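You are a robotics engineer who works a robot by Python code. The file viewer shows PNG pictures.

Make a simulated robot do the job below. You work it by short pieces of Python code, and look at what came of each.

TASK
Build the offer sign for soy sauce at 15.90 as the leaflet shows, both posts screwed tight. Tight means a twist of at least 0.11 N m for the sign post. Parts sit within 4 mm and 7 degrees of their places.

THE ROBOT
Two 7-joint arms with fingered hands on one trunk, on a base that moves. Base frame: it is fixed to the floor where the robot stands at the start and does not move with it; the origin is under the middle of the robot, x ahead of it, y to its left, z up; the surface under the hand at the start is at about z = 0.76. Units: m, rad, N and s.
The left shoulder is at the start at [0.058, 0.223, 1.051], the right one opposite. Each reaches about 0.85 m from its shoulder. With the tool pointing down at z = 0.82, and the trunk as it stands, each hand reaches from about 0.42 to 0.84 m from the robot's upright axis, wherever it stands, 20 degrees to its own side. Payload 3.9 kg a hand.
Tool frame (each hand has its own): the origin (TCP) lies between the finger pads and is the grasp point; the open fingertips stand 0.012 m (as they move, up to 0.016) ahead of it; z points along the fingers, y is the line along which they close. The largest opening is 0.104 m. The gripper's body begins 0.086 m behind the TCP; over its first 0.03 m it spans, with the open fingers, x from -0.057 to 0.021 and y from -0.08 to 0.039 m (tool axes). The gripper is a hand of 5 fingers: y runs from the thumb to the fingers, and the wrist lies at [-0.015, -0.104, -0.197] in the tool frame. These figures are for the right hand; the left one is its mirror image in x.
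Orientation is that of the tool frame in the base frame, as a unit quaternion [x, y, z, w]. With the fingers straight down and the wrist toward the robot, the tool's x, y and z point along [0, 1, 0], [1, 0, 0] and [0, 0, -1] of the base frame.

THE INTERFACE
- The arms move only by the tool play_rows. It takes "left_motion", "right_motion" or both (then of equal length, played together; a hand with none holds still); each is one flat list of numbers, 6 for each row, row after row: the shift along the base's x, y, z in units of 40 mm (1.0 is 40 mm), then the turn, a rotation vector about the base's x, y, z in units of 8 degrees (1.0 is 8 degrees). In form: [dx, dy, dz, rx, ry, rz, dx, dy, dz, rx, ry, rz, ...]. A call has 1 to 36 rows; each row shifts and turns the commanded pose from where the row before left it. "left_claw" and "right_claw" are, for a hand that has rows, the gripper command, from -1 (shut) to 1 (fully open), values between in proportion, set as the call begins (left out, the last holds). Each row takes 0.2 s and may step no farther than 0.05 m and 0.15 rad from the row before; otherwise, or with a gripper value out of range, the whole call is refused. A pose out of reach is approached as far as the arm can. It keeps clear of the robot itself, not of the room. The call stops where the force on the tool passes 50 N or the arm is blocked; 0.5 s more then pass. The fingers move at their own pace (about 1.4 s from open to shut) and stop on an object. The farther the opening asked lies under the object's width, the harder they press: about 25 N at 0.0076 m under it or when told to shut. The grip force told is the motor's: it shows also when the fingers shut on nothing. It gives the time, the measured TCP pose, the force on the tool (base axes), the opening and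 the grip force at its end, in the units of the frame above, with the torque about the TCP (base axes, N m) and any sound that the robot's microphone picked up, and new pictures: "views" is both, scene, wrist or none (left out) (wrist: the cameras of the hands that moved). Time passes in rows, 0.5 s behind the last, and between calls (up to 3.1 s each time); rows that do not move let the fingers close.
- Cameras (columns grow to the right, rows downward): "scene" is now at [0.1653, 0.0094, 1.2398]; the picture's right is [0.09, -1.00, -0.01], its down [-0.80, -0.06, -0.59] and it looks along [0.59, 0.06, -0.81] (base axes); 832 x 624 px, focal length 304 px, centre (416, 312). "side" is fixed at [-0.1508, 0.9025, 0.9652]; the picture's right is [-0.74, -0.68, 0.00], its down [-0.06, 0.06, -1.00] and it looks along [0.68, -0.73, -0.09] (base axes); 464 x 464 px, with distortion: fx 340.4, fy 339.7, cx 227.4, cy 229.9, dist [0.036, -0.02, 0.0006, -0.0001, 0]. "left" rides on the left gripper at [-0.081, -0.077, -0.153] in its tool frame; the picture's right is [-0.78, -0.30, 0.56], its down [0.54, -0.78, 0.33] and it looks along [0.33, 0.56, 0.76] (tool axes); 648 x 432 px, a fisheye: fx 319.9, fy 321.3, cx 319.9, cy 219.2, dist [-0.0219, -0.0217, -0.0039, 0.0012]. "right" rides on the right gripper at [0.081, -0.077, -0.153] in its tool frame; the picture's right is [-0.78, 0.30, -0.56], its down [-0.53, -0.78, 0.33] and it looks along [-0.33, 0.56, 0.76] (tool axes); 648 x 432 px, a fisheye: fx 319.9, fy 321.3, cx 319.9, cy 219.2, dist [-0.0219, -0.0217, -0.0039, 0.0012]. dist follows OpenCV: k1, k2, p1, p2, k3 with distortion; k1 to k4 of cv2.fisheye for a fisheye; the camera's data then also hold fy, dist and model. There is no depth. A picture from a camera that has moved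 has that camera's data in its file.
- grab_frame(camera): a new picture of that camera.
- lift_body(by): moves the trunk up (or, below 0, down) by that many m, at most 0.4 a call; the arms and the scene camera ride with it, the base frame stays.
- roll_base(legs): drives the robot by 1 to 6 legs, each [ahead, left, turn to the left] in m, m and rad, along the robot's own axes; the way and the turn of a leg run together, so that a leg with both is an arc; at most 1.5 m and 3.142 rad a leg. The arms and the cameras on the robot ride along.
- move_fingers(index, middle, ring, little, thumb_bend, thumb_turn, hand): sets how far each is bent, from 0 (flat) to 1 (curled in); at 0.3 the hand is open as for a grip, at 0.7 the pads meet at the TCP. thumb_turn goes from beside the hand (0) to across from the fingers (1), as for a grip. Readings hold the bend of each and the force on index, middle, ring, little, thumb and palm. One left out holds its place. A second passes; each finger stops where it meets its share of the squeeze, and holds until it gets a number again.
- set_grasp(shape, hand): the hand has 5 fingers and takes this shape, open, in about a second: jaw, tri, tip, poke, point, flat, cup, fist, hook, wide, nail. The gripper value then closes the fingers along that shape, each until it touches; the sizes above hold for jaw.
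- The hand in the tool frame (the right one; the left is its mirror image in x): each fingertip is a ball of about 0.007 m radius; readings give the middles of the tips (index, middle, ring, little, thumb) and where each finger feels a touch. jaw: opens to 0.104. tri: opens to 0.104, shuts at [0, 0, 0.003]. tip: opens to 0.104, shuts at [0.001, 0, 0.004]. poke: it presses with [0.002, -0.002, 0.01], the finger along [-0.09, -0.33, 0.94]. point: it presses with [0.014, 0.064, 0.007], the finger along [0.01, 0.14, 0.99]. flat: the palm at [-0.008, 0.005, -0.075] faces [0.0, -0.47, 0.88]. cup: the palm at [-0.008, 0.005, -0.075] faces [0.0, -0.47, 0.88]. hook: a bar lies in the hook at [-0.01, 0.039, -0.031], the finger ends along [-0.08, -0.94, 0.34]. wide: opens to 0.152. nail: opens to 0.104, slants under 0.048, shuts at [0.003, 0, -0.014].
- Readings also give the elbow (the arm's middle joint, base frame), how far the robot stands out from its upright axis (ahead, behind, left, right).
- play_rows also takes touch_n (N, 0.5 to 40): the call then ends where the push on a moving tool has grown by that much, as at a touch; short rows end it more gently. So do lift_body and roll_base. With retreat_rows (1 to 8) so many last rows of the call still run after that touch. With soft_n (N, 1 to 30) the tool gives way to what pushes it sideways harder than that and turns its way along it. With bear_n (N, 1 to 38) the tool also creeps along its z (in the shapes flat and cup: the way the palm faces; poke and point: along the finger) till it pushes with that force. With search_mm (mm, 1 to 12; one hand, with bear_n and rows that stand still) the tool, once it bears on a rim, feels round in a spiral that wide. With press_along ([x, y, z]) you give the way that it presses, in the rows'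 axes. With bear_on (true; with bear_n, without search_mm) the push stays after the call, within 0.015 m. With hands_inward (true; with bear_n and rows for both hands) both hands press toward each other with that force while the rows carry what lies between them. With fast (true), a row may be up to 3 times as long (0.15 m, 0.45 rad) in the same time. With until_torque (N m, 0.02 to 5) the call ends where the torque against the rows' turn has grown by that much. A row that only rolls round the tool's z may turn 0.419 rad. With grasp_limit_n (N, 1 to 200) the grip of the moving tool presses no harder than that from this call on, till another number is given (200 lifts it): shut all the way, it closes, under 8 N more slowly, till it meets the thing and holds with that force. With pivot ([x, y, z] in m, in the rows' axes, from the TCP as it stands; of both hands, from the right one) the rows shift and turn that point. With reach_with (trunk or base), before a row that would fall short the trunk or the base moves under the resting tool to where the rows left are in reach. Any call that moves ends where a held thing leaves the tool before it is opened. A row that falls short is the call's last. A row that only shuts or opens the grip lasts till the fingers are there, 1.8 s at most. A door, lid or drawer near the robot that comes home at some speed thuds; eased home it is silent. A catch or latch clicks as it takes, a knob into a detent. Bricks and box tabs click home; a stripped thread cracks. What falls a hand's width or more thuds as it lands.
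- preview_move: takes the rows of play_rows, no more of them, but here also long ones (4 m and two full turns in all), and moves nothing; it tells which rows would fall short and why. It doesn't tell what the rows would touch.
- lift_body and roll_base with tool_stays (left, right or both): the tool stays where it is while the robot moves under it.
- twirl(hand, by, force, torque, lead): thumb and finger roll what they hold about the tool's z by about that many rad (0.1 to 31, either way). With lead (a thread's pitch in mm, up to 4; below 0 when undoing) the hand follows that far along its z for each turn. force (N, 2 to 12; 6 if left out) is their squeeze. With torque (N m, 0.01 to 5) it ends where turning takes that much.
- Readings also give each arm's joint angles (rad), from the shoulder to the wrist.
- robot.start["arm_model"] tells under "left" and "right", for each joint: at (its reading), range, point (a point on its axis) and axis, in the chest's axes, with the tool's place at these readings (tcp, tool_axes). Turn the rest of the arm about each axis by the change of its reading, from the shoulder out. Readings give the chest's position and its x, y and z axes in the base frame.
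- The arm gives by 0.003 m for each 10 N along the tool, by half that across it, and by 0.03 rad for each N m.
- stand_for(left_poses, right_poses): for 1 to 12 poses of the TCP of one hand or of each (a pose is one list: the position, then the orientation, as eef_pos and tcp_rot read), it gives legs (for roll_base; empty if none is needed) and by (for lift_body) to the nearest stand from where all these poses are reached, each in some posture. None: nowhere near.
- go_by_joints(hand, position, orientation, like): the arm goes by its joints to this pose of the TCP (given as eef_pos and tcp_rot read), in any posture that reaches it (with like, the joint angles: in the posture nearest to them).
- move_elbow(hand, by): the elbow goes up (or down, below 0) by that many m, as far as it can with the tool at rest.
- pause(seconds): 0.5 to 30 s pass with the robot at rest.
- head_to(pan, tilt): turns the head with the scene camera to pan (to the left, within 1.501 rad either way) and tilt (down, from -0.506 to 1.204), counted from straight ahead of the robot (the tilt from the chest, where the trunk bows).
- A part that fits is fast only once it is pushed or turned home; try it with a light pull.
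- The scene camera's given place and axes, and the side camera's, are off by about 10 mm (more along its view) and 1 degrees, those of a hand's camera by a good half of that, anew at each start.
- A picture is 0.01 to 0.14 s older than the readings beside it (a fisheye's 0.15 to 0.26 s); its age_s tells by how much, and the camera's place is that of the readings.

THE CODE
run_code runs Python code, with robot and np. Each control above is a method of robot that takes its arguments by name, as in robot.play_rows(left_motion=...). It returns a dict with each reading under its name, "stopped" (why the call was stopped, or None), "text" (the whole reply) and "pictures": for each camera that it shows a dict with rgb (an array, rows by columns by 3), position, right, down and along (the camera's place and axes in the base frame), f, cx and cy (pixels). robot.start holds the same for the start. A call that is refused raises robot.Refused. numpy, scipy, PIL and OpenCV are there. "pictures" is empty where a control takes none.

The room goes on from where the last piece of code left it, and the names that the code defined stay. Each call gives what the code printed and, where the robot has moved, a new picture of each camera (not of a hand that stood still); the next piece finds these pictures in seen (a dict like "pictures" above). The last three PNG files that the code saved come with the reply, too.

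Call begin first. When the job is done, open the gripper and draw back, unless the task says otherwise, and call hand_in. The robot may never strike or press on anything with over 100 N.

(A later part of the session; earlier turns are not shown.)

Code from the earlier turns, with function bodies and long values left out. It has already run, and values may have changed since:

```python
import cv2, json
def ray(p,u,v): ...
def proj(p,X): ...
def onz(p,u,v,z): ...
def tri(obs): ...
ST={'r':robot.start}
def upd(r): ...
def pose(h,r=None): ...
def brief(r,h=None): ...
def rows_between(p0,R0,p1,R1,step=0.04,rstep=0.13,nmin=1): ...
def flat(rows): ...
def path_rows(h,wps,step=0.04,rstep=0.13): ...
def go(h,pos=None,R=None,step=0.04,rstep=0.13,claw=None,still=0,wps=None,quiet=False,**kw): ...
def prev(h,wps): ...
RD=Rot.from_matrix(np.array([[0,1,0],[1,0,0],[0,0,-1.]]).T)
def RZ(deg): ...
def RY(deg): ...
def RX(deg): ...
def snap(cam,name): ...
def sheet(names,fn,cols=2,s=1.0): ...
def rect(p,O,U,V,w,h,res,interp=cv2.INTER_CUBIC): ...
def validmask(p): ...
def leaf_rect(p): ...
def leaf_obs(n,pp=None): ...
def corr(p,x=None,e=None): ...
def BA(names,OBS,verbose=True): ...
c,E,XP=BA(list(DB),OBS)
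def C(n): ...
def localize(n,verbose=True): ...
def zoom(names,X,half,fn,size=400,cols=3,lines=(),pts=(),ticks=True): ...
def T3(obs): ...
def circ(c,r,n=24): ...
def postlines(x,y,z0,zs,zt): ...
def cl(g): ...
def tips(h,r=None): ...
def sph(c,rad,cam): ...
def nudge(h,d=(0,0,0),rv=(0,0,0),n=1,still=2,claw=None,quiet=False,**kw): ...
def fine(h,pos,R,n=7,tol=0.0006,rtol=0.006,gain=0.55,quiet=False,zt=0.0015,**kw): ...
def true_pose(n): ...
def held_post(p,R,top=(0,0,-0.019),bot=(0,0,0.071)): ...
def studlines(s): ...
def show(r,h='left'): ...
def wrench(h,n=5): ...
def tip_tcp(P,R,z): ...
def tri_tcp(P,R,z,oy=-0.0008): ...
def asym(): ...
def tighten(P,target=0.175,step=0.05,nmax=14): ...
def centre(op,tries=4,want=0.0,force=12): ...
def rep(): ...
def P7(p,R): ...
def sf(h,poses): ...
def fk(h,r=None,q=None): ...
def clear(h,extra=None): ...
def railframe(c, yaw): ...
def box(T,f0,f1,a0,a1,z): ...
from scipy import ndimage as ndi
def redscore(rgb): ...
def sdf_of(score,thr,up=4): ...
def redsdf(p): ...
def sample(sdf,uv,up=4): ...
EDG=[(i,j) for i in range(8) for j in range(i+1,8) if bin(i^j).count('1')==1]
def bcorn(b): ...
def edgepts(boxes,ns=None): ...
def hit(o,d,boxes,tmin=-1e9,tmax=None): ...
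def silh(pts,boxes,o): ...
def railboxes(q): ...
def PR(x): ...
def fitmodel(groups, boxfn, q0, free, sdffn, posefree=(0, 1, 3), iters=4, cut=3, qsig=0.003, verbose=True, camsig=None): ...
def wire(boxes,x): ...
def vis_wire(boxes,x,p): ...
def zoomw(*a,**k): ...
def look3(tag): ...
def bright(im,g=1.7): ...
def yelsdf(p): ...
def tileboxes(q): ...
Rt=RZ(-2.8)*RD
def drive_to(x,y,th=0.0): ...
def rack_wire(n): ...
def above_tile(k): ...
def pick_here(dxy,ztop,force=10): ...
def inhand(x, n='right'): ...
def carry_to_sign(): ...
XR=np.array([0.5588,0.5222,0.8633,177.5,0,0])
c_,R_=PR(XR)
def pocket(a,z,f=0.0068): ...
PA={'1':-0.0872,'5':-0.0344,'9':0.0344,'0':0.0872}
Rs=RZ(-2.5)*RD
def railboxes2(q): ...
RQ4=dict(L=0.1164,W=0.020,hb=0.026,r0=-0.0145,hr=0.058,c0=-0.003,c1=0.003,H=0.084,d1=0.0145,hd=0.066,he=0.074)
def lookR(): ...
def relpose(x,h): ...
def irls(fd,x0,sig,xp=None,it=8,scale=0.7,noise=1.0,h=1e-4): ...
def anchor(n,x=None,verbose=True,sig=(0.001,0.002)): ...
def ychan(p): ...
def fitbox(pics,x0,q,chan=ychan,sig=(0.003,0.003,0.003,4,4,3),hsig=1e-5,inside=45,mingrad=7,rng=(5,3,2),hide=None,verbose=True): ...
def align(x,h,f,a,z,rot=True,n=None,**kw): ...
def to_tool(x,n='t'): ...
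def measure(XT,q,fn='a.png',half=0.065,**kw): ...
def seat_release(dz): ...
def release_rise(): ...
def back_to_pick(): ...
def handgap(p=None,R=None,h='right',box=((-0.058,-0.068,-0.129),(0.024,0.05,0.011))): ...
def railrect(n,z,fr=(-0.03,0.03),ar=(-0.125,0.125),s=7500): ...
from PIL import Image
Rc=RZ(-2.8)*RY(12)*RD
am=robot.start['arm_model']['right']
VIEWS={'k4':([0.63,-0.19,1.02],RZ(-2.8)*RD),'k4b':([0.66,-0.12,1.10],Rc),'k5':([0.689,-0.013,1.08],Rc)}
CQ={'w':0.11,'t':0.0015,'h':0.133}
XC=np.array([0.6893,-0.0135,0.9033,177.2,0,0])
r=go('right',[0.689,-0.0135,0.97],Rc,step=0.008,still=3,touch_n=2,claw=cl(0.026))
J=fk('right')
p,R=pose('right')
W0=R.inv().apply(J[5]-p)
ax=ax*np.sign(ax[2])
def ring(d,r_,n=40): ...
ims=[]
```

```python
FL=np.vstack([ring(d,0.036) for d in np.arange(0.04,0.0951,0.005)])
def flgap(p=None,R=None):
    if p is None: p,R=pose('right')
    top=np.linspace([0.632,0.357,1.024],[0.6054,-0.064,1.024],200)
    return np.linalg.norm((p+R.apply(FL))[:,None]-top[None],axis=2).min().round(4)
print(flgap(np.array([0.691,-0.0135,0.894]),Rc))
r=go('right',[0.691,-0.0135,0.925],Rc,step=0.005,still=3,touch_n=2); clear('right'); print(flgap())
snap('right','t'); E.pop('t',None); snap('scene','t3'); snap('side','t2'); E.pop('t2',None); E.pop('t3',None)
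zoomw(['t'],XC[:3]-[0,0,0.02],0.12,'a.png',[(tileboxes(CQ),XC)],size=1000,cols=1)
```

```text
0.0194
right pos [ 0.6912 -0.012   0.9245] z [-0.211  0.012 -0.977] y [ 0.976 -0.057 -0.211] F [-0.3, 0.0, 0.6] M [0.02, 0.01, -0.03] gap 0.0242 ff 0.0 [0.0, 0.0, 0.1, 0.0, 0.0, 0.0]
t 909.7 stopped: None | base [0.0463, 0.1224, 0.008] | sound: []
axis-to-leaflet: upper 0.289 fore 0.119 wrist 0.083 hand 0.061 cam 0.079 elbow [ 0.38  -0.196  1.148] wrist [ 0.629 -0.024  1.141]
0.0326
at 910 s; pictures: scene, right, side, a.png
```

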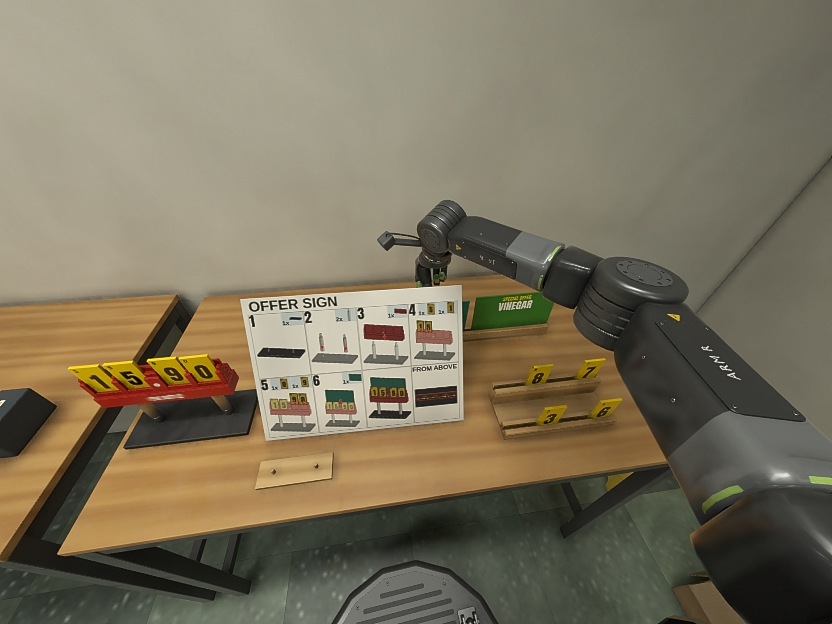

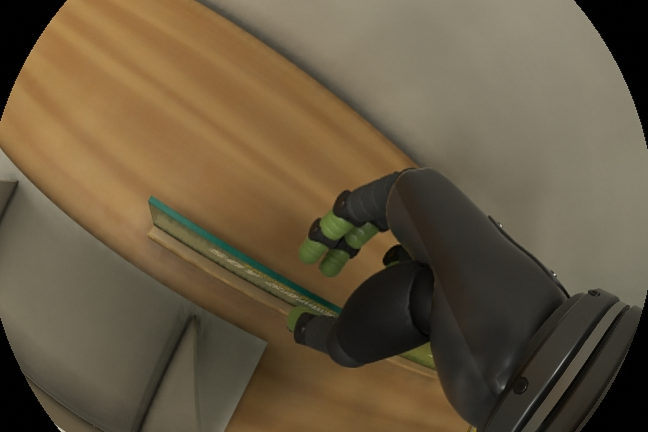

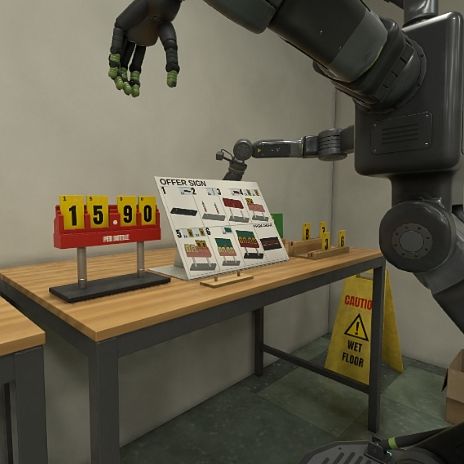

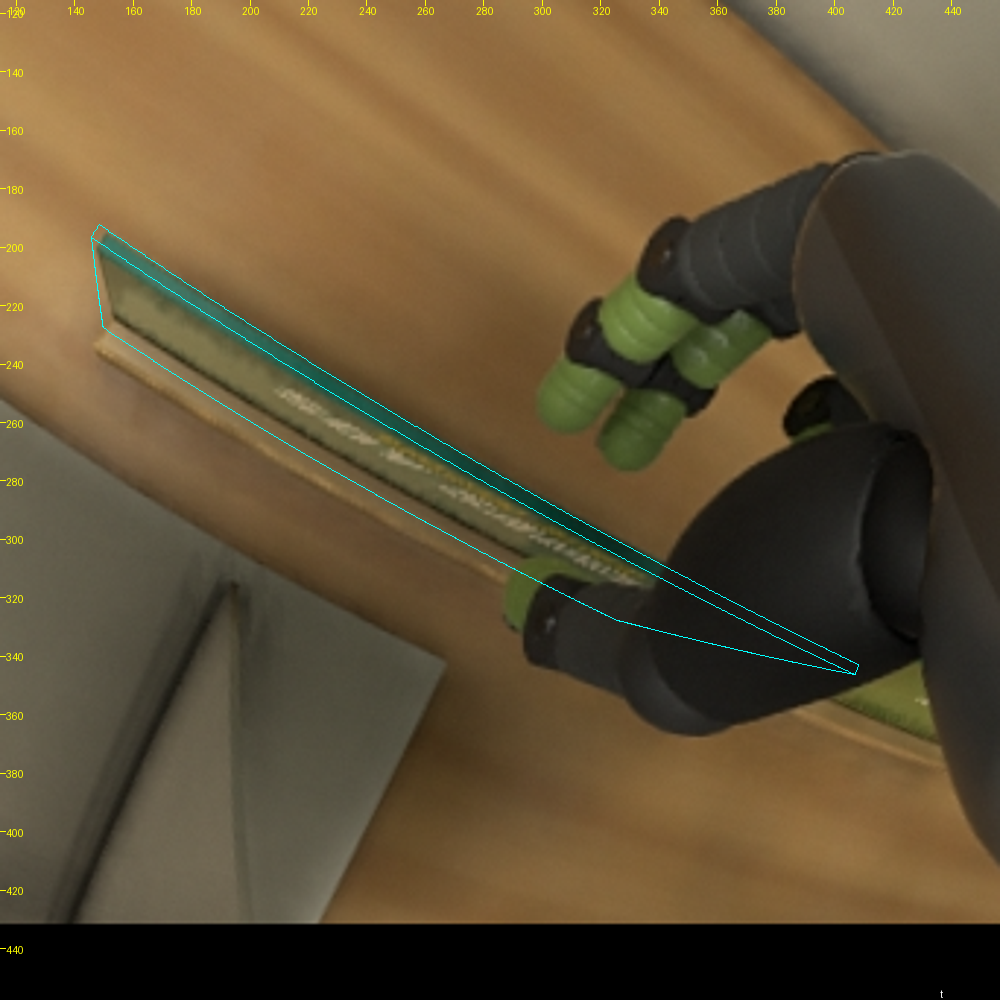

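```python
p,R=pose('right')
r=nudge('right',(-0.0007,-0.002,0.894-p[2]),n=10,still=2,touch_n=2); print(flgap()); clear('right')
snap('right','g0')
if not r['stopped']:
    r=nudge('right',claw=-1,still=4,grasp_limit_n=12); print(r['right_fingertips'],r.get('right_touch'),r.get('right_mean force'))
    snap('right','g1')
    zoomw(['g0','g1'],XC[:3]-[0,0,0.02],0.12,'a.png',[(tileboxes(CQ),XC)],size=950,cols=2)
```

```text
right pos [ 0.6906 -0.0153  0.8943] z [-0.209  0.01  -0.978] y [ 0.976 -0.057 -0.21 ] F [0.0, -1.2, 0.5] M [-0.02, -0.01, 0.01] gap 0.0242 ff 0.1 [0.0, 0.0, 0.1, 0.1, 0.1, 0.0]
t 912.3 stopped: None | base [0.0463, 0.1224, 0.008] | sound: []
0.0194
axis-to-leaflet: upper 0.284 fore 0.090 wrist 0.060 hand 0.053 cam 0.055 elbow [ 0.378 -0.196  1.133] wrist [ 0.629 -0.027  1.111]
right pos [ 0.6908 -0.0153  0.8943] z [-0.209  0.01  -0.978] y [ 0.976 -0.056 -0.21 ] F [0.4, 0.6, 0.6] M [0.03, -0.06, 0.05] gap 0.0 ff 11.8 [4.3, 8.0, 0.0, 0.1, 11.9, 0.0]
t 914.4 stopped: None | base [0.0463, 0.1224, 0.008] | sound: []
[[0.0079, 0.0061, 0.0028], [-0.0094, 0.0071, 0.0048], [-0.0254, -0.0054, -0.0628], [-0.0358, -0.0074, -0.0693], [-0.0003, -0.0071, 0.0035]] [[0.008, 0.0025, 0.0052], [-0.0092, 0.0029, 0.0058], None, None, [0.0, -0.0029, 0.0016]] [0.27, 0.01, 0.09]
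at 914 s; pictures: scene, right, side, a.png
```

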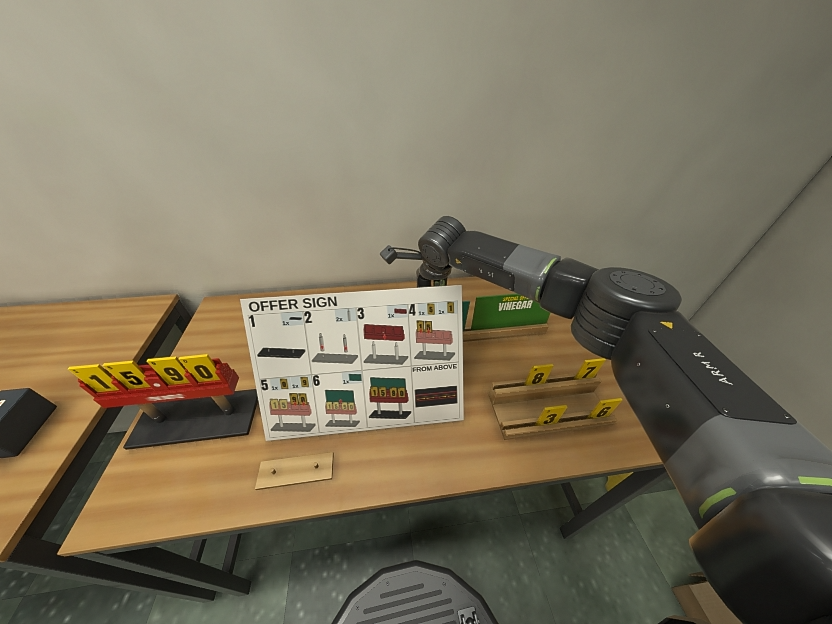

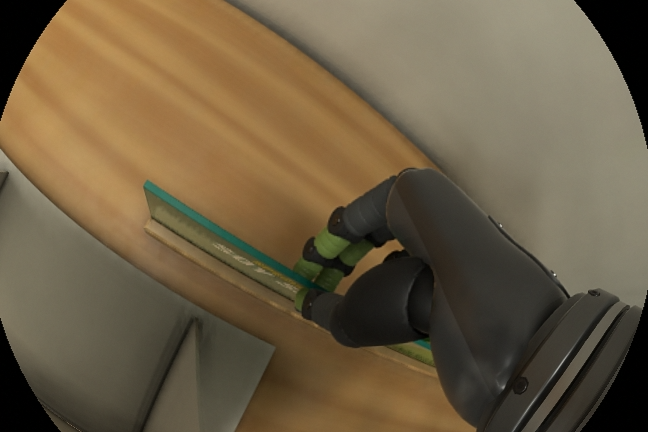

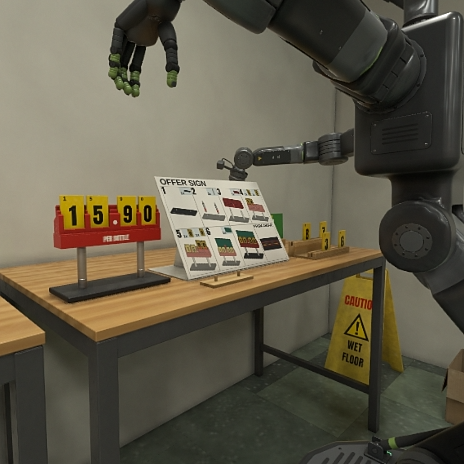

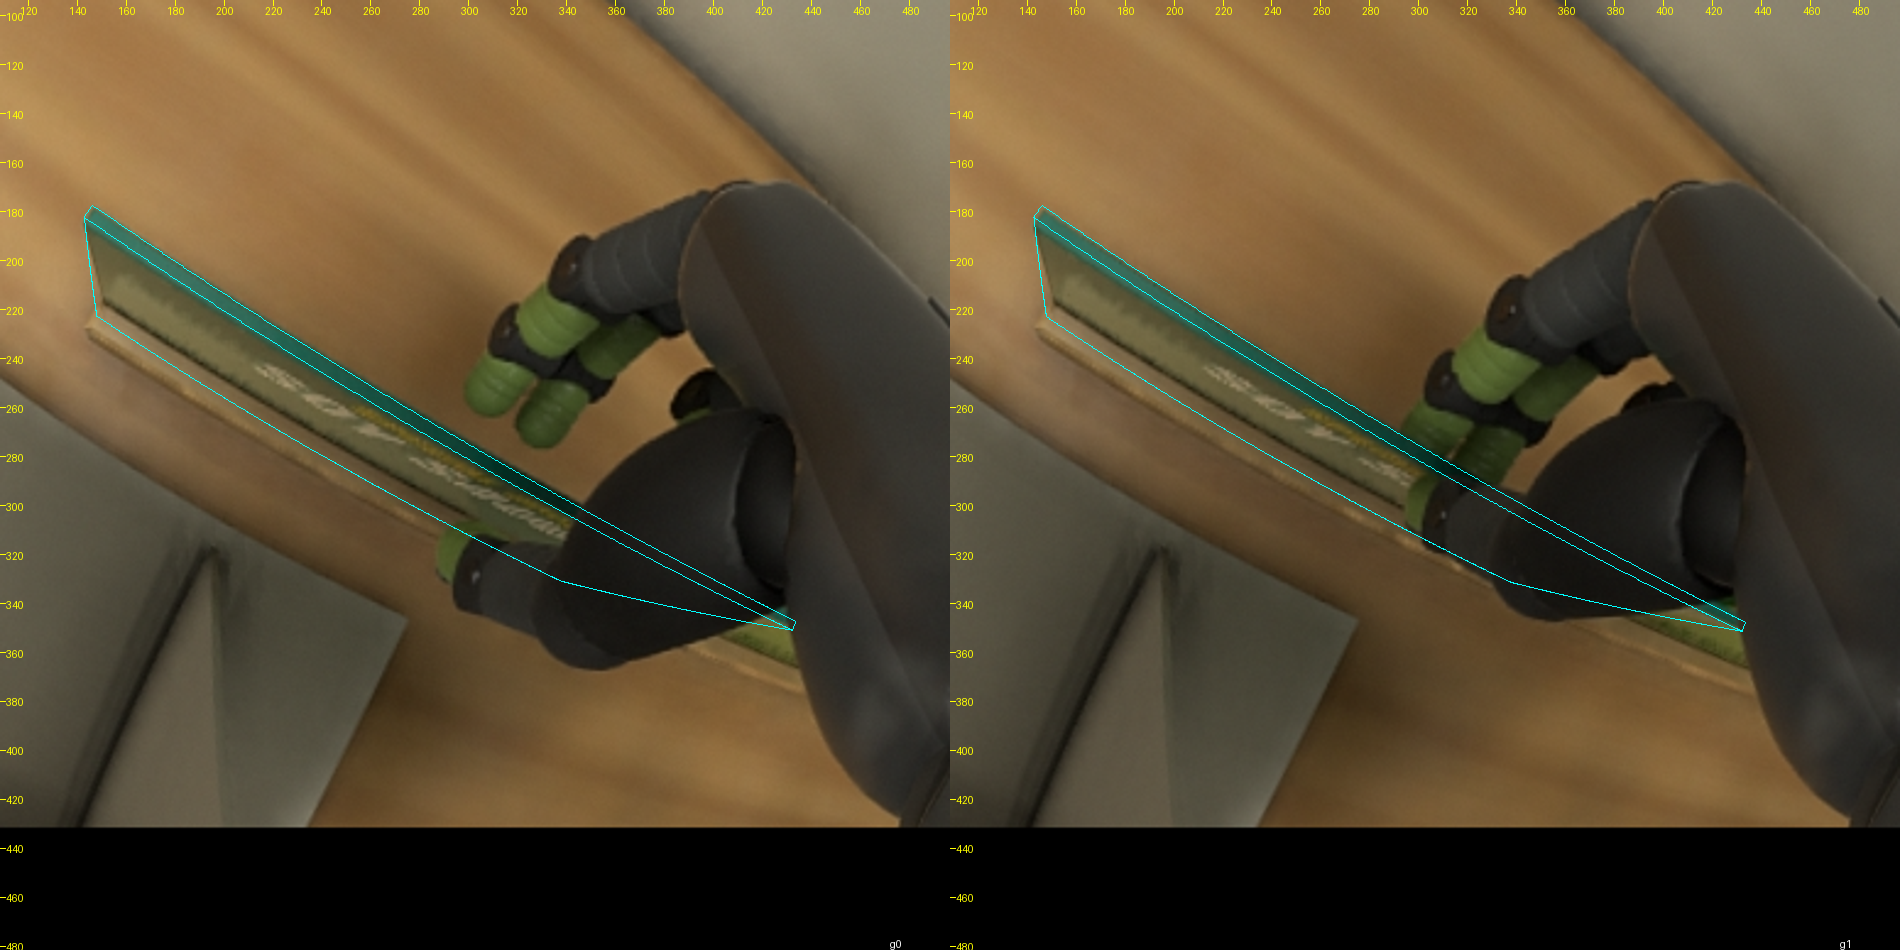

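```python
r=nudge('right',(0,0,0.012),n=5,still=3,touch_n=4); print(r.get('right_mean force'),r['right_touch'])
snap('right','g2')
if not r['stopped']:
    r=nudge('right',(0,0,0.025),n=8,still=3,touch_n=4); print(r.get('right_mean force'),r['right_touch'])
snap('right','g3')
p,R=pose('right')
zoomw(['g2','g3'],XC[:3]+[0,0,0.0],0.12,'a.png',[(tileboxes(CQ),XC+[0,0,p[2]-0.8943,0,0,0])],size=950,cols=2)
```

```text
right pos [ 0.6919 -0.0154  0.9062] z [-0.209  0.01  -0.978] y [ 0.976 -0.056 -0.21 ] F [-0.5, 0.2, 0.0] M [-0.01, -0.02, 0.05] gap 0.0 ff 12.3 [4.4, 7.9, 0.1, 0.1, 11.9, 0.0]
t 916.2 stopped: None | base [0.0463, 0.1224, 0.008] | sound: []
[0.53, 0.1, -0.41] [[0.0078, 0.0019, 0.0052], [-0.0087, 0.0014, 0.0065], None, None, [0.0001, -0.0039, 0.0024]]
right pos [ 0.6913 -0.0159  0.93  ] z [-0.209  0.01  -0.978] y [ 0.976 -0.057 -0.21 ] F [0.0, 0.2, 0.4] M [-0.04, -0.01, 0.02] gap 0.0 ff 12.0 [5.3, 6.9, 0.0, 0.0, 11.9, 0.1]
t 918.8 stopped: None | base [0.0463, 0.1224, 0.008] | sound: []
[0.04, -0.07, -0.48] [[0.0075, 0.0021, 0.0048], [-0.009, 0.0012, 0.0049], None, None, [-0.0002, -0.0013, 0.0028]]
at 919 s; pictures: scene, right, side, a.png
```

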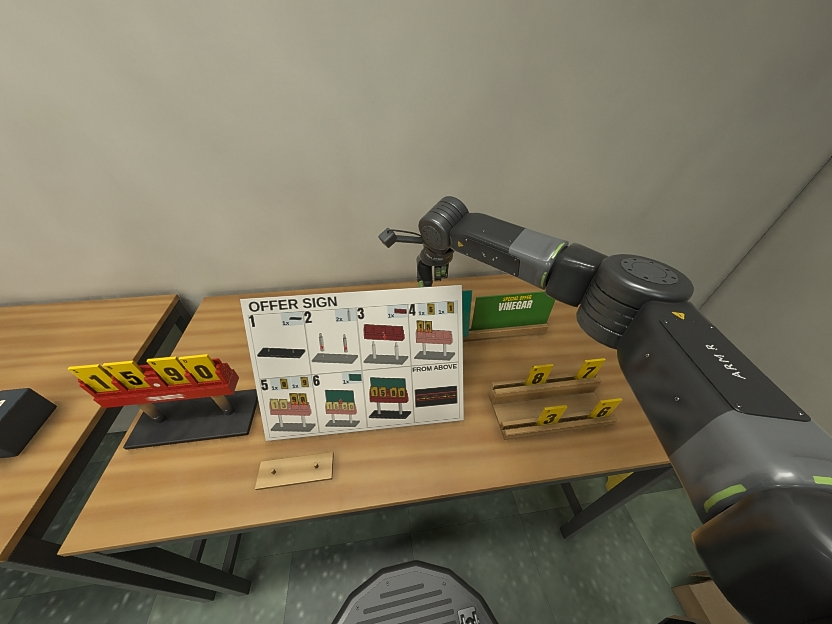

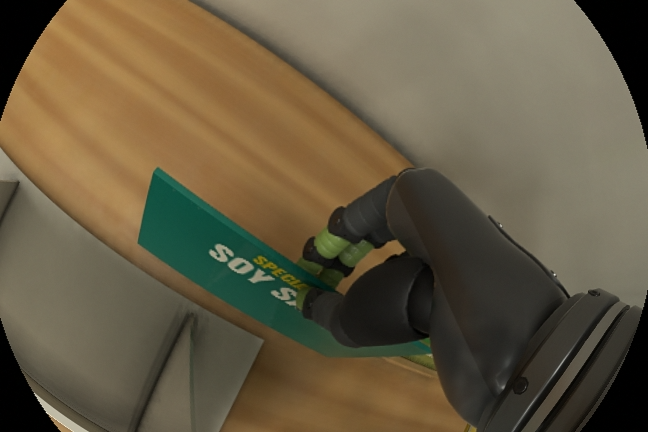

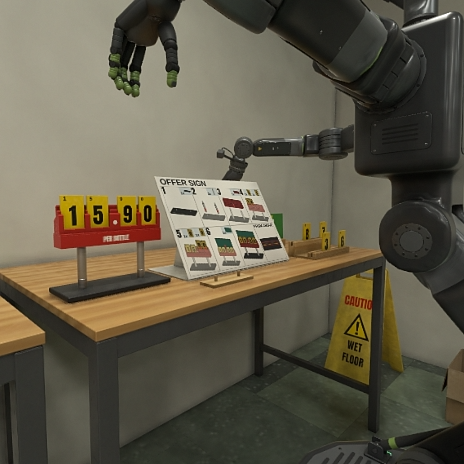

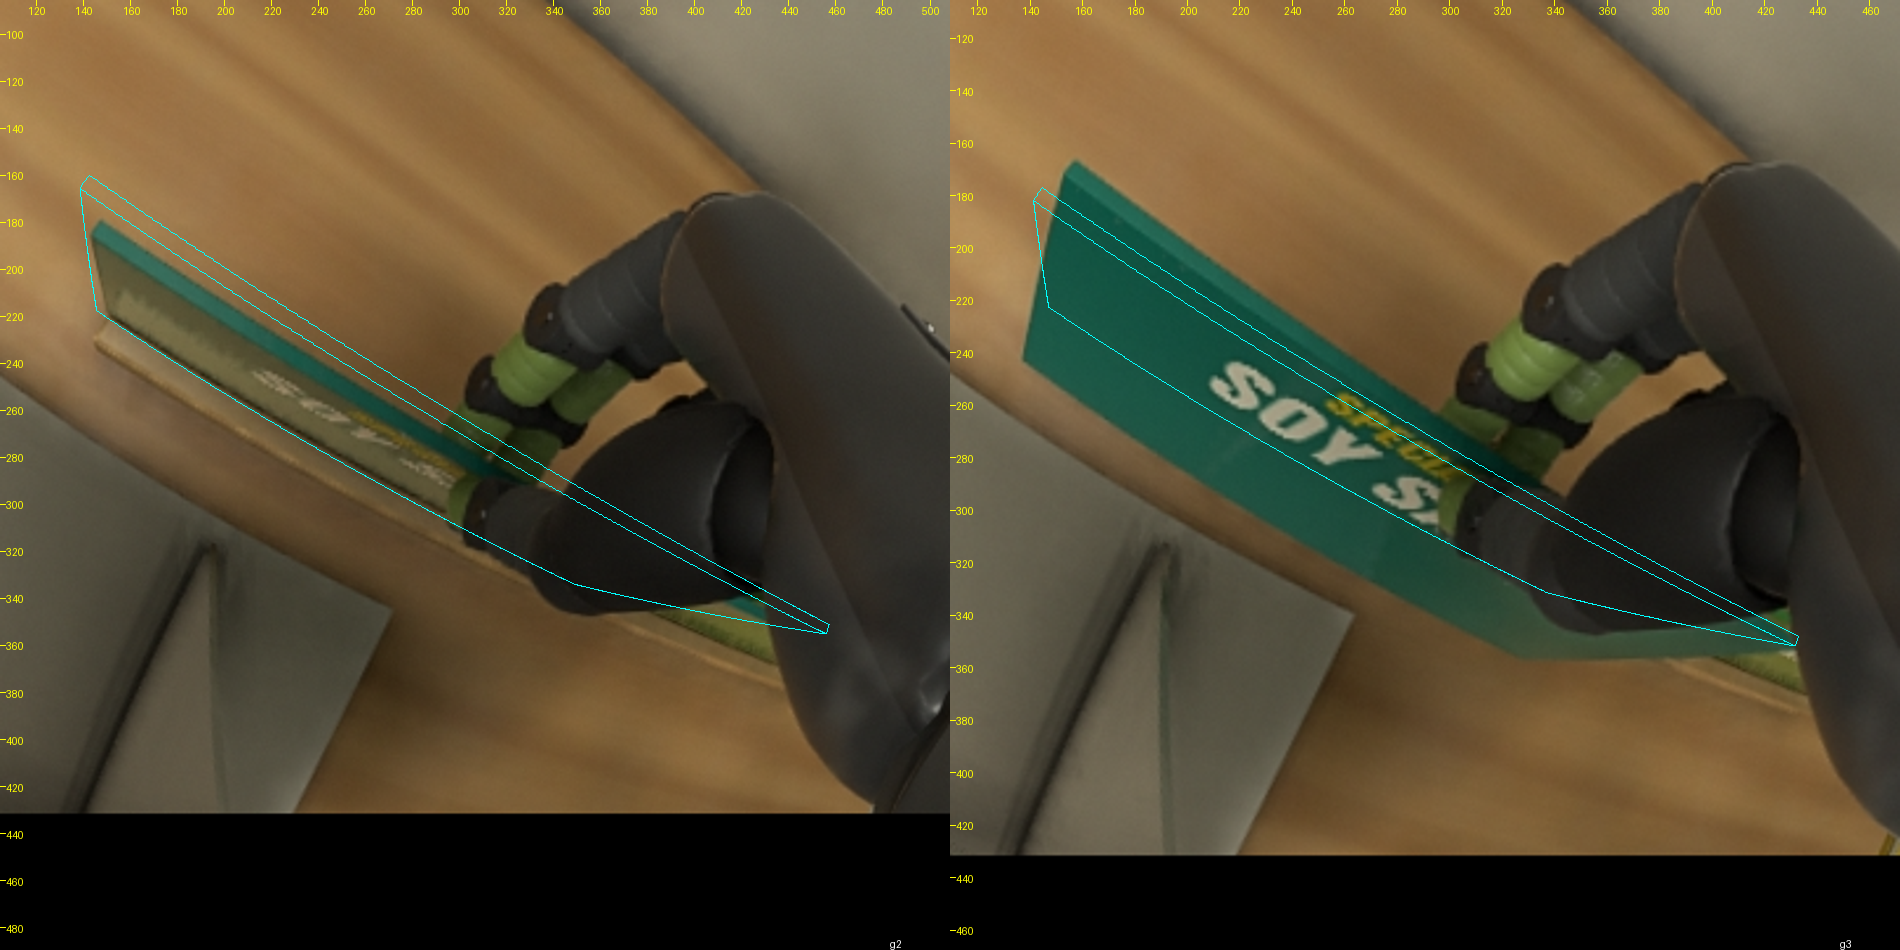

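```python
wps=[([0.691,-0.0155,0.97],RZ(-2.8)*RY(9)*RD),([0.688,-0.0155,1.04],Rt),([0.684,-0.0155,1.20],Rt)]
t=prev('right',wps)['text']
if t.startswith('every'):
    r=go('right',wps=wps,step=0.012,rstep=0.03,still=3); clear('right'); print(r['right_joint angles'],r['right_touch'])
def tchan(p):
    im=np.asarray(p['rgb']).astype(np.float32); return np.minimum(im[...,1],im[...,2]*1.3)-im[...,0]+40
for c,n in (('right','t'),('side','t2'),('scene','t3')): snap(c,n); E.pop(n,None); localize(n)
XK0=np.array([0,0,-0.009,-90,0,180.])
zoomw(['t','t2','t3'],pose('right')[0]-[0,0,0.06],0.15,'a.png',[(tileboxes(CQ),inhand(XK0,'t'))],size=660,cols=3)
```

```text
every row is in reach
right fingertips at the last pose, as now bent (base frame): [[0.691, -0.006, 1.197], [0.689, -0.023, 1.196], [0.678, -0.039, 1.267], [0.676, -0.051, 1.272], [0.677, -0.015, 1.198]]
right pos [ 0.6828 -0.0137  1.2019] z [-0.001 -0.001 -1.   ] y [ 0.999 -0.048 -0.001] F [0.1, -1.0, -0.3] M [-0.01, 0.02, -0.02] gap 0.0 ff 11.6 [4.2, 8.2, 0.0, 0.0, 12.4, 0.0]
t 924.3 stopped: None | base [0.0463, 0.1224, 0.008] | sound: []
axis-to-leaflet: upper 0.378 fore 0.348 wrist 0.334 hand 0.195 cam 0.333 elbow [ 0.364 -0.203  1.279] wrist [ 0.576 -0.024  1.4  ]
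[1.915, 0.387, -1.375, 1.093, -1.902, 1.506, -2.409] [[0.0089, 0.0022, 0.0035], [-0.0089, 0.0015, 0.0051], None, None, [-0.0014, -0.0024, 0.0028]]
t 41 e [-0.3  2.3  0.7 -1.2 -0.1  0.4] rms 0.08
t2 64 e [ 0.4  0.2 -0.2  0.  -0.3 -0.4] rms 0.08
t3 69 e [-0.8  0.1 -0.   0.4 -1.   0. ] rms 0.05
at 924 s; pictures: scene, right, side, a.png
```

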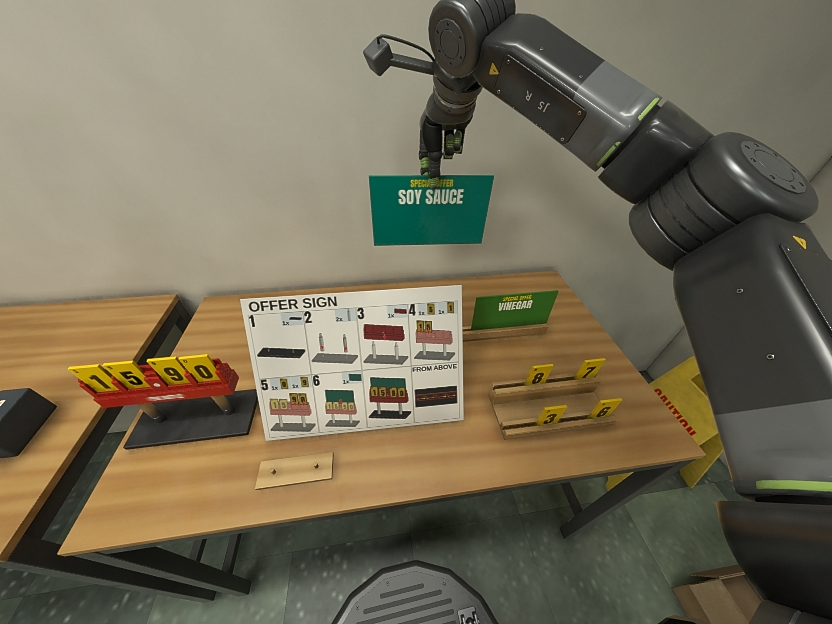

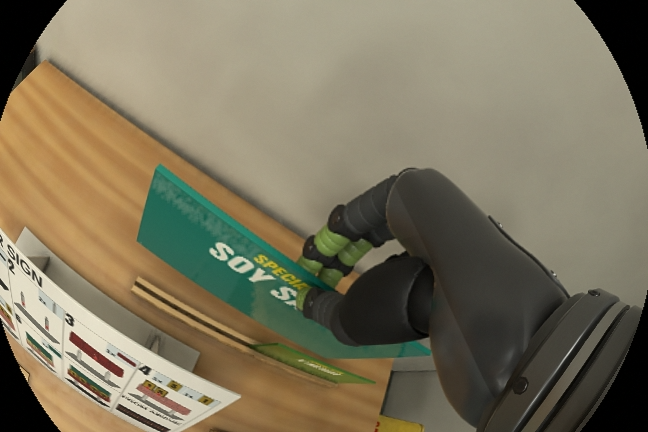

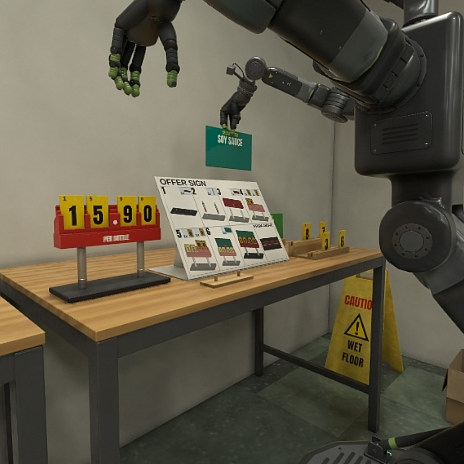

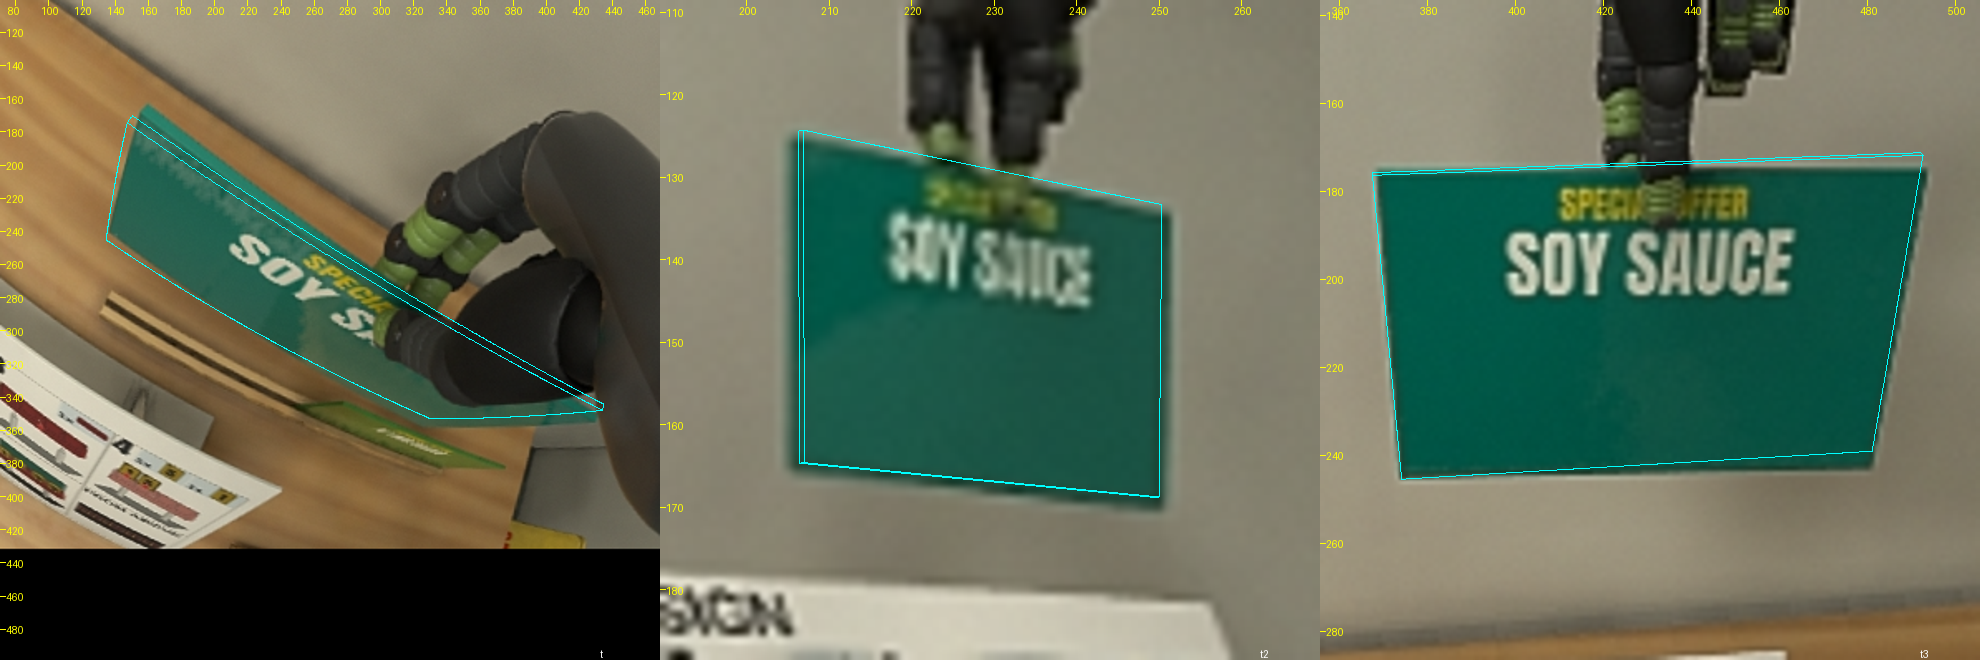

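```python
def fitcard(pics,x0,q,hide=None,rng=(6,4,3,2),free=False,mingrad=9,inside=75,verbose=True):
    x=np.array([*x0[:3],*(np.array(x0[3:])/100),q['h'],q['w']]); xp=x.copy(); s_=0.005 if free else 1e-5
    S_=np.array([0.004]*3+[0.05]*3+[s_,s_])
    ch=[cv2.GaussianBlur(tchan(p),(0,0),0.6) for p in pics]
    def P3(v,u):
        c,R=PR([*v[:3],*(v[3:6]*100)]); return c+R.apply(u*[q['t'],v[7],v[6]])
    cu=bcorn((-1,1,-1,1,-1,0)); U_=[];D_=[]
    for i,j in EDG:
        ln=np.linalg.norm((cu[i]-cu[j])*[q['t'],q['w'],q['h']])
        if ln<0.01: continue
        for t in np.linspace(0.04,0.96,int(ln/0.004)): U_.append(cu[i]+t*(cu[j]-cu[i])); D_.append(cu[j]-cu[i])
    U_=np.array(U_);D_=np.array(D_)
    for rg in rng:
        obs=[]; c,R=PR([*x[:3],*(x[3:6]*100)])
        for p,im in zip(pics,ch):
            m=silh(U_*[q['t'],x[7],x[6]],[(-q['t'],q['t'],-x[7],x[7],-x[6],0)],R.inv().apply(p['position']-c))
            m&=~((U_[:,2]>-0.01)&(np.abs(U_[:,1])<0.25))
            for hb,hx in hide or []:
                hc,hR=PR(hx); o=hR.inv().apply(p['position']-hc); m&=~hit(o,hR.inv().apply(P3(x,U_)-hc)-o,hb,tmax=0.995)
            if m.sum()<2: continue
            u=U_[m]; a=proj(p,P3(x,u)); t=proj(p,P3(x,u+D_[m]*0.01))-a; n=np.stack([t[:,1],-t[:,0]],1); n/=np.linalg.norm(n,axis=1,keepdims=True)
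            cen=proj(p,P3(x,np.array([[0,0,-0.5]]))); n*=np.sign(((a-cen)*n).sum(1))[:,None]
            ss=np.arange(-rg-2,rg+2.01,0.25); pts=a[:,None]+ss[None,:,None]*n[:,None]
            v=ndi.map_coordinates(im,[pts[...,1],pts[...,0]],order=1,mode='nearest')
            g=-(v[:,10:-6]-v[:,6:-10]); k_=g.argmax(1); ii=np.arange(len(k_))
            ok=(g[ii,k_]>mingrad)&(v[ii,k_+2]>inside)&(k_>0)&(k_<g.shape[1]-1)&(a[:,0]>3)&(a[:,1]>3)&(a[:,0]<im.shape[1]-4)&(a[:,1]<im.shape[0]-4)
            if p['cam'] in('right','left'):
                vm=validmask(p); ok&=vm[np.clip(a[:,1].astype(int),0,vm.shape[0]-1),np.clip(a[:,0].astype(int),0,vm.shape[1]-1)]>0
            w=np.clip(g-0.6*g[ii,k_][:,None],0,None)*(np.abs(np.arange(g.shape[1])[None]-k_[:,None])<=5); s=(w*ss[8:-8]).sum(1)/np.maximum(w.sum(1),1e-6)
            if ok.sum()>1: obs.append((p,u[ok],(a+s[:,None]*n)[ok],n[ok]))
        x,res,sd=irls(lambda v:np.concatenate([((proj(p,P3(v,u))-e)*n).sum(1) for p,u,e,n in obs]),x,S_,xp,scale=0.5,noise=0.8)
    if verbose: print('fit n',[len(o[1]) for o in obs],'med',np.median(np.abs(res)).round(2),'h,w',(x[6:]*1000).round(1),'sd',(sd[:3]*1000).round(1),(sd[3:6]*100).round(2))
    return np.array([*x[:3],*(x[3:6]*100)]),x[6],x[7]
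x,h,w=fitcard([C(n) for n in ('t','t2','t3')],inhand(XK0+[0,0,0,2,0,0],'t'),CQ,free=True,rng=(9,6,4,3,2)); XK=to_tool(x); print(x.round(4),XK.round(4))
wps=[([0.55,0.0,1.20],Rt)]
r=go('right',wps=wps,step=0.02,still=1)
r=drive_to(0.0,0.50)
r=upd(robot.head_to(pan=0.1,tilt=0.7)); brief(r,'right')
wps=[(pocket(0,0.33,0.0),Rs),(pocket(0,0.265,-0.012),Rs)]
t=prev('right',wps+[(pocket(0,0.145,-0.007),Rs)])['text']
if t.startswith('every'): r=go('right',wps=wps,step=0.02,still=3)
lookR()
x,h,w=fitcard([C(n) for n in ('t','t2','t3')],inhand(XK,'t'),CQ,free=True); XK=to_tool(x); print(XK.round(4)); relpose(x,h)
zoomw(['t','t2','t3'],pose('right')[0]-[0,0,0.09],0.15,'a.png',[(tileboxes(dict(CQ,h=h,w=w)),x)],size=660,cols=3)
```

```text
fit n [56, 154, 161] med 0.12 h,w [132.7 109.9] sd [0.3 0.3 0.2] [0.18 0.13 0.12]
[  0.6844  -0.0129   1.2087 174.7544  -1.2037  -0.9556] [ -0.0013   0.0019  -0.0059 -87.4896   1.1401 178.8904]
right pos [0.5495 0.0017 1.1983] z [ 0.001 -0.001 -1.   ] y [ 0.999 -0.045  0.001] F [0.9, 0.8, -0.3] M [0.0, 0.03, 0.01] gap 0.0 ff 12.0 [4.3, 8.2, 0.0, 0.0, 12.5, 0.0]
t 926.3 stopped: None | base [0.0462, 0.1224, 0.008] | sound: []
base [-0.0011, 0.502, -0.001] None
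right pos [0.5032 0.3727 1.2007] z [ 0.002  0.004 -1.   ] y [ 0.998 -0.058  0.001] F [0.1, -0.4, -0.4] M [-0.01, -0.01, 0.0] gap 0.0 ff 11.9 [4.0, 8.0, 0.1, 0.0, 12.1, 0.1]
t 930.8 stopped: None | base [-0.0011, 0.502, -0.001] | sound: []
every row is in reach
right fingertips at the last pose, as now bent (base frame): [[0.575, 0.531, 1.003], [0.571, 0.515, 1.002], [0.56, 0.498, 1.073], [0.559, 0.486, 1.078], [0.559, 0.523, 1.004]]
right pos [0.5714 0.5228 1.1276] z [ 0.     0.003 -1.   ] y [ 0.999 -0.051 -0.   ] F [0.3, -0.5, -0.1] M [-0.01, -0.02, 0.02] gap 0.0 ff 12.0 [4.7, 7.8, 0.1, 0.0, 12.6, 0.0]
t 933.9 stopped: None | base [-0.0011, 0.502, -0.001] | sound: []
anchor t 179 [-0.2  0.8  0.6  1.1  1.5 -0.2] med 0.56
anchor t2 155 [-0.1  0.2  0.2 -0.1 -0.5  0.3] med 0.18
anchor t3 135 [ 0.   0.3 -0.6  0.7  1.3  0.5] med 0.26
fit n [53, 158, 161] med 0.11 h,w [133.3 109.7] sd [0.2 0.2 0.2] [0.16 0.18 0.1 ]
[   0.0021   -0.0002   -0.0049  -85.0802    1.26   -179.3194]
top f,a,z [-11.9  -4.1 269.7] bottom [ -8.6  -3.3 136.4] yaw/pitch/roll [-5.3 -1.4  0.5]
at 934 s; pictures: scene, right, left, side, a.png
```

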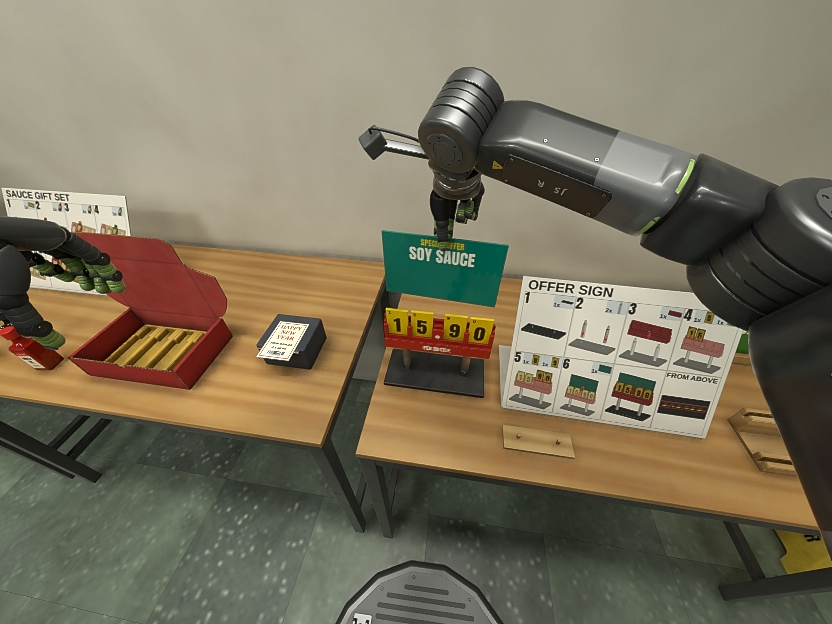

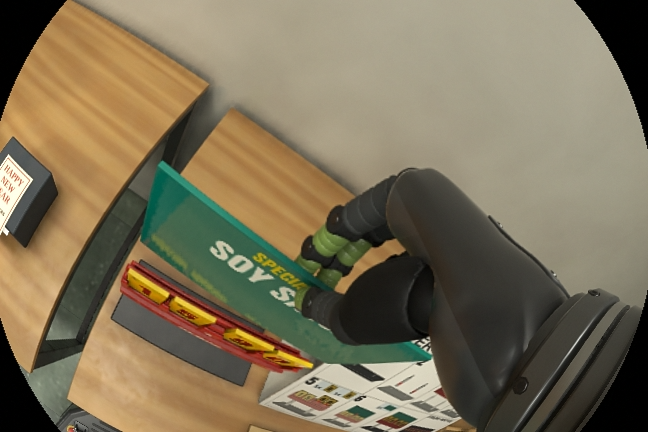

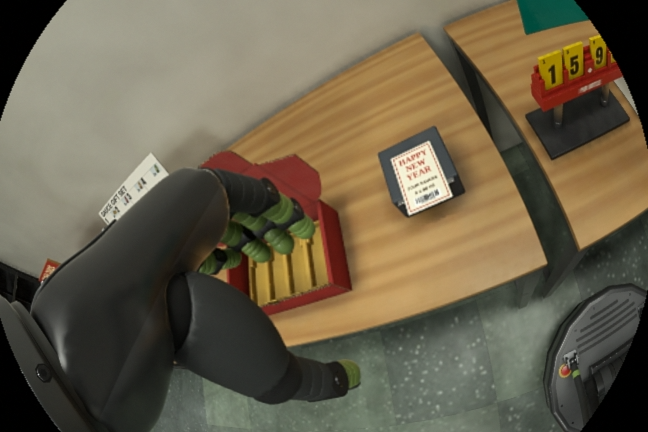

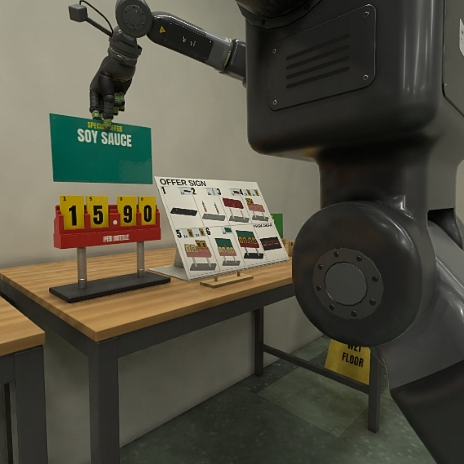

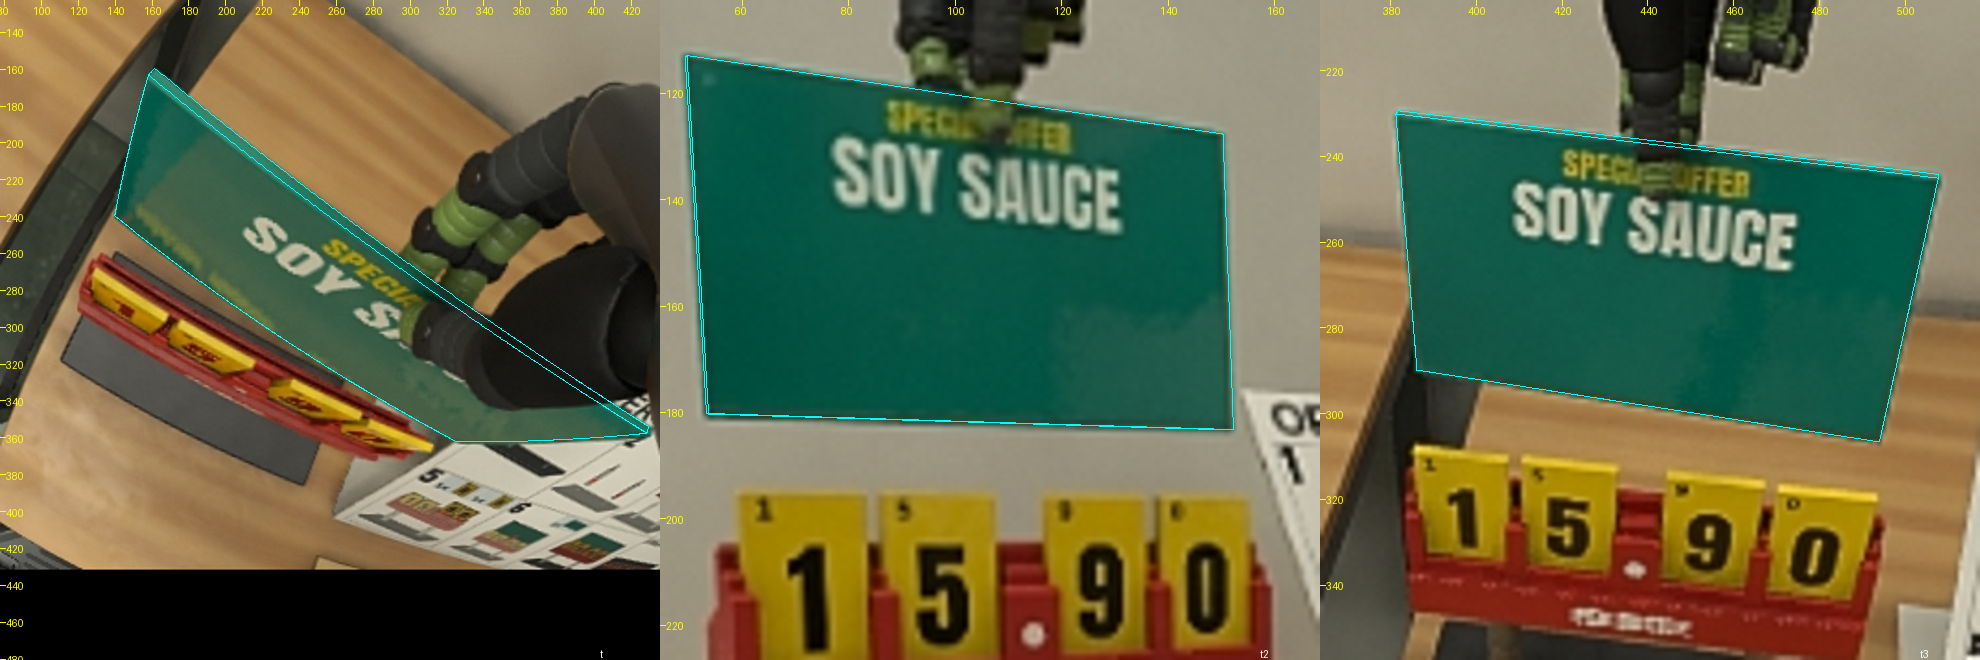

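```python
CQ={'w':0.1098,'t':0.0015,'h':0.133}
TB=[(0.003,0.011,a-0.024,a+0.024,0.026,0.107) for a in PA.values()]
def mcard(fn='a.png',zoomto=None):
    global XK
    lookR()
    x,h,w=fitcard([C(n) for n in ('t','t2','t3')],inhand(XK,'t'),CQ,hide=[(railboxes2(RQ4)+TB,XR)]); XK=to_tool(x); print('in hand',XK.round(4)); o=relpose(x,h)
    c,R=PR(x); ends=[R_.inv().apply(c+R.apply([0,s*w,-h])-c_)*1000 for s in (-1,1)]; print('bottom corners',np.round(ends,1).tolist())
    zoomw(['t','t2','t3'],c-[0,0,0.09],0.15,fn,[(tileboxes(CQ),x)],size=660,cols=3)
    return x,np.array(ends)
def alignc(x,f,a,z,lean=0.0,rot=True,n=None,**kw):
    c,R=PR(x); b=c+R.apply([0,0,-CQ['h']]); p,_=pose('right'); d=pocket(a,z,f)-b
    rv=(R_*RY(-lean)*R.inv()).as_rotvec() if rot else np.zeros(3)
    n=n or max(2,int(np.ceil(np.linalg.norm(d)/0.003)))
    print('move',(d*1000).round(1),'turn',np.degrees(rv).round(1))
    return nudge('right',d,rv,n=n,still=3,pivot=[float(v) for v in b-p],**kw)
r=alignc(x,-0.012,0.0003,0.115,lean=1.0)
x,ends=mcard()
```

```text
move [  3.2  -3.8 -21.7] turn [ 0.4 -0.4  5.3]
right pos [0.5746 0.5182 1.1052] z [ 0.007  0.002 -1.   ] y [0.999 0.048 0.007] F [1.2, -0.6, 0.6] M [-0.01, -0.02, 0.02] gap 0.0 ff 12.4 [4.8, 7.9, 0.0, 0.0, 12.6, 0.0]
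t 936.2 stopped: None | base [-0.0011, 0.502, -0.001] | sound: []
anchor t 167 [-0.2  1.4  0.7  1.9  1.2  0.7] med 0.57
anchor t2 155 [-0.1  0.2  0.2 -0.1 -0.5  0.3] med 0.16
anchor t3 135 [ 0.   0.4 -0.6  0.8  1.2  0.6] med 0.28
fit n [45, 137, 156] med 0.19 h,w [133.  109.8] sd [0.2 0.2 0.2] [0.16 0.16 0.12]
in hand [   0.0011   -0.0006   -0.0051  -84.8539    1.6525 -179.4739]
top f,a,z [-14.9   0.6 247.4] bottom [-11.8   1.3 114.5] yaw/pitch/roll [ 0.2 -1.3  0.3]
bottom corners [[-11.5, -108.5, 113.9], [-12.1, 111.1, 115.1]]
at 936 s; pictures: scene, right, side, a.png
```

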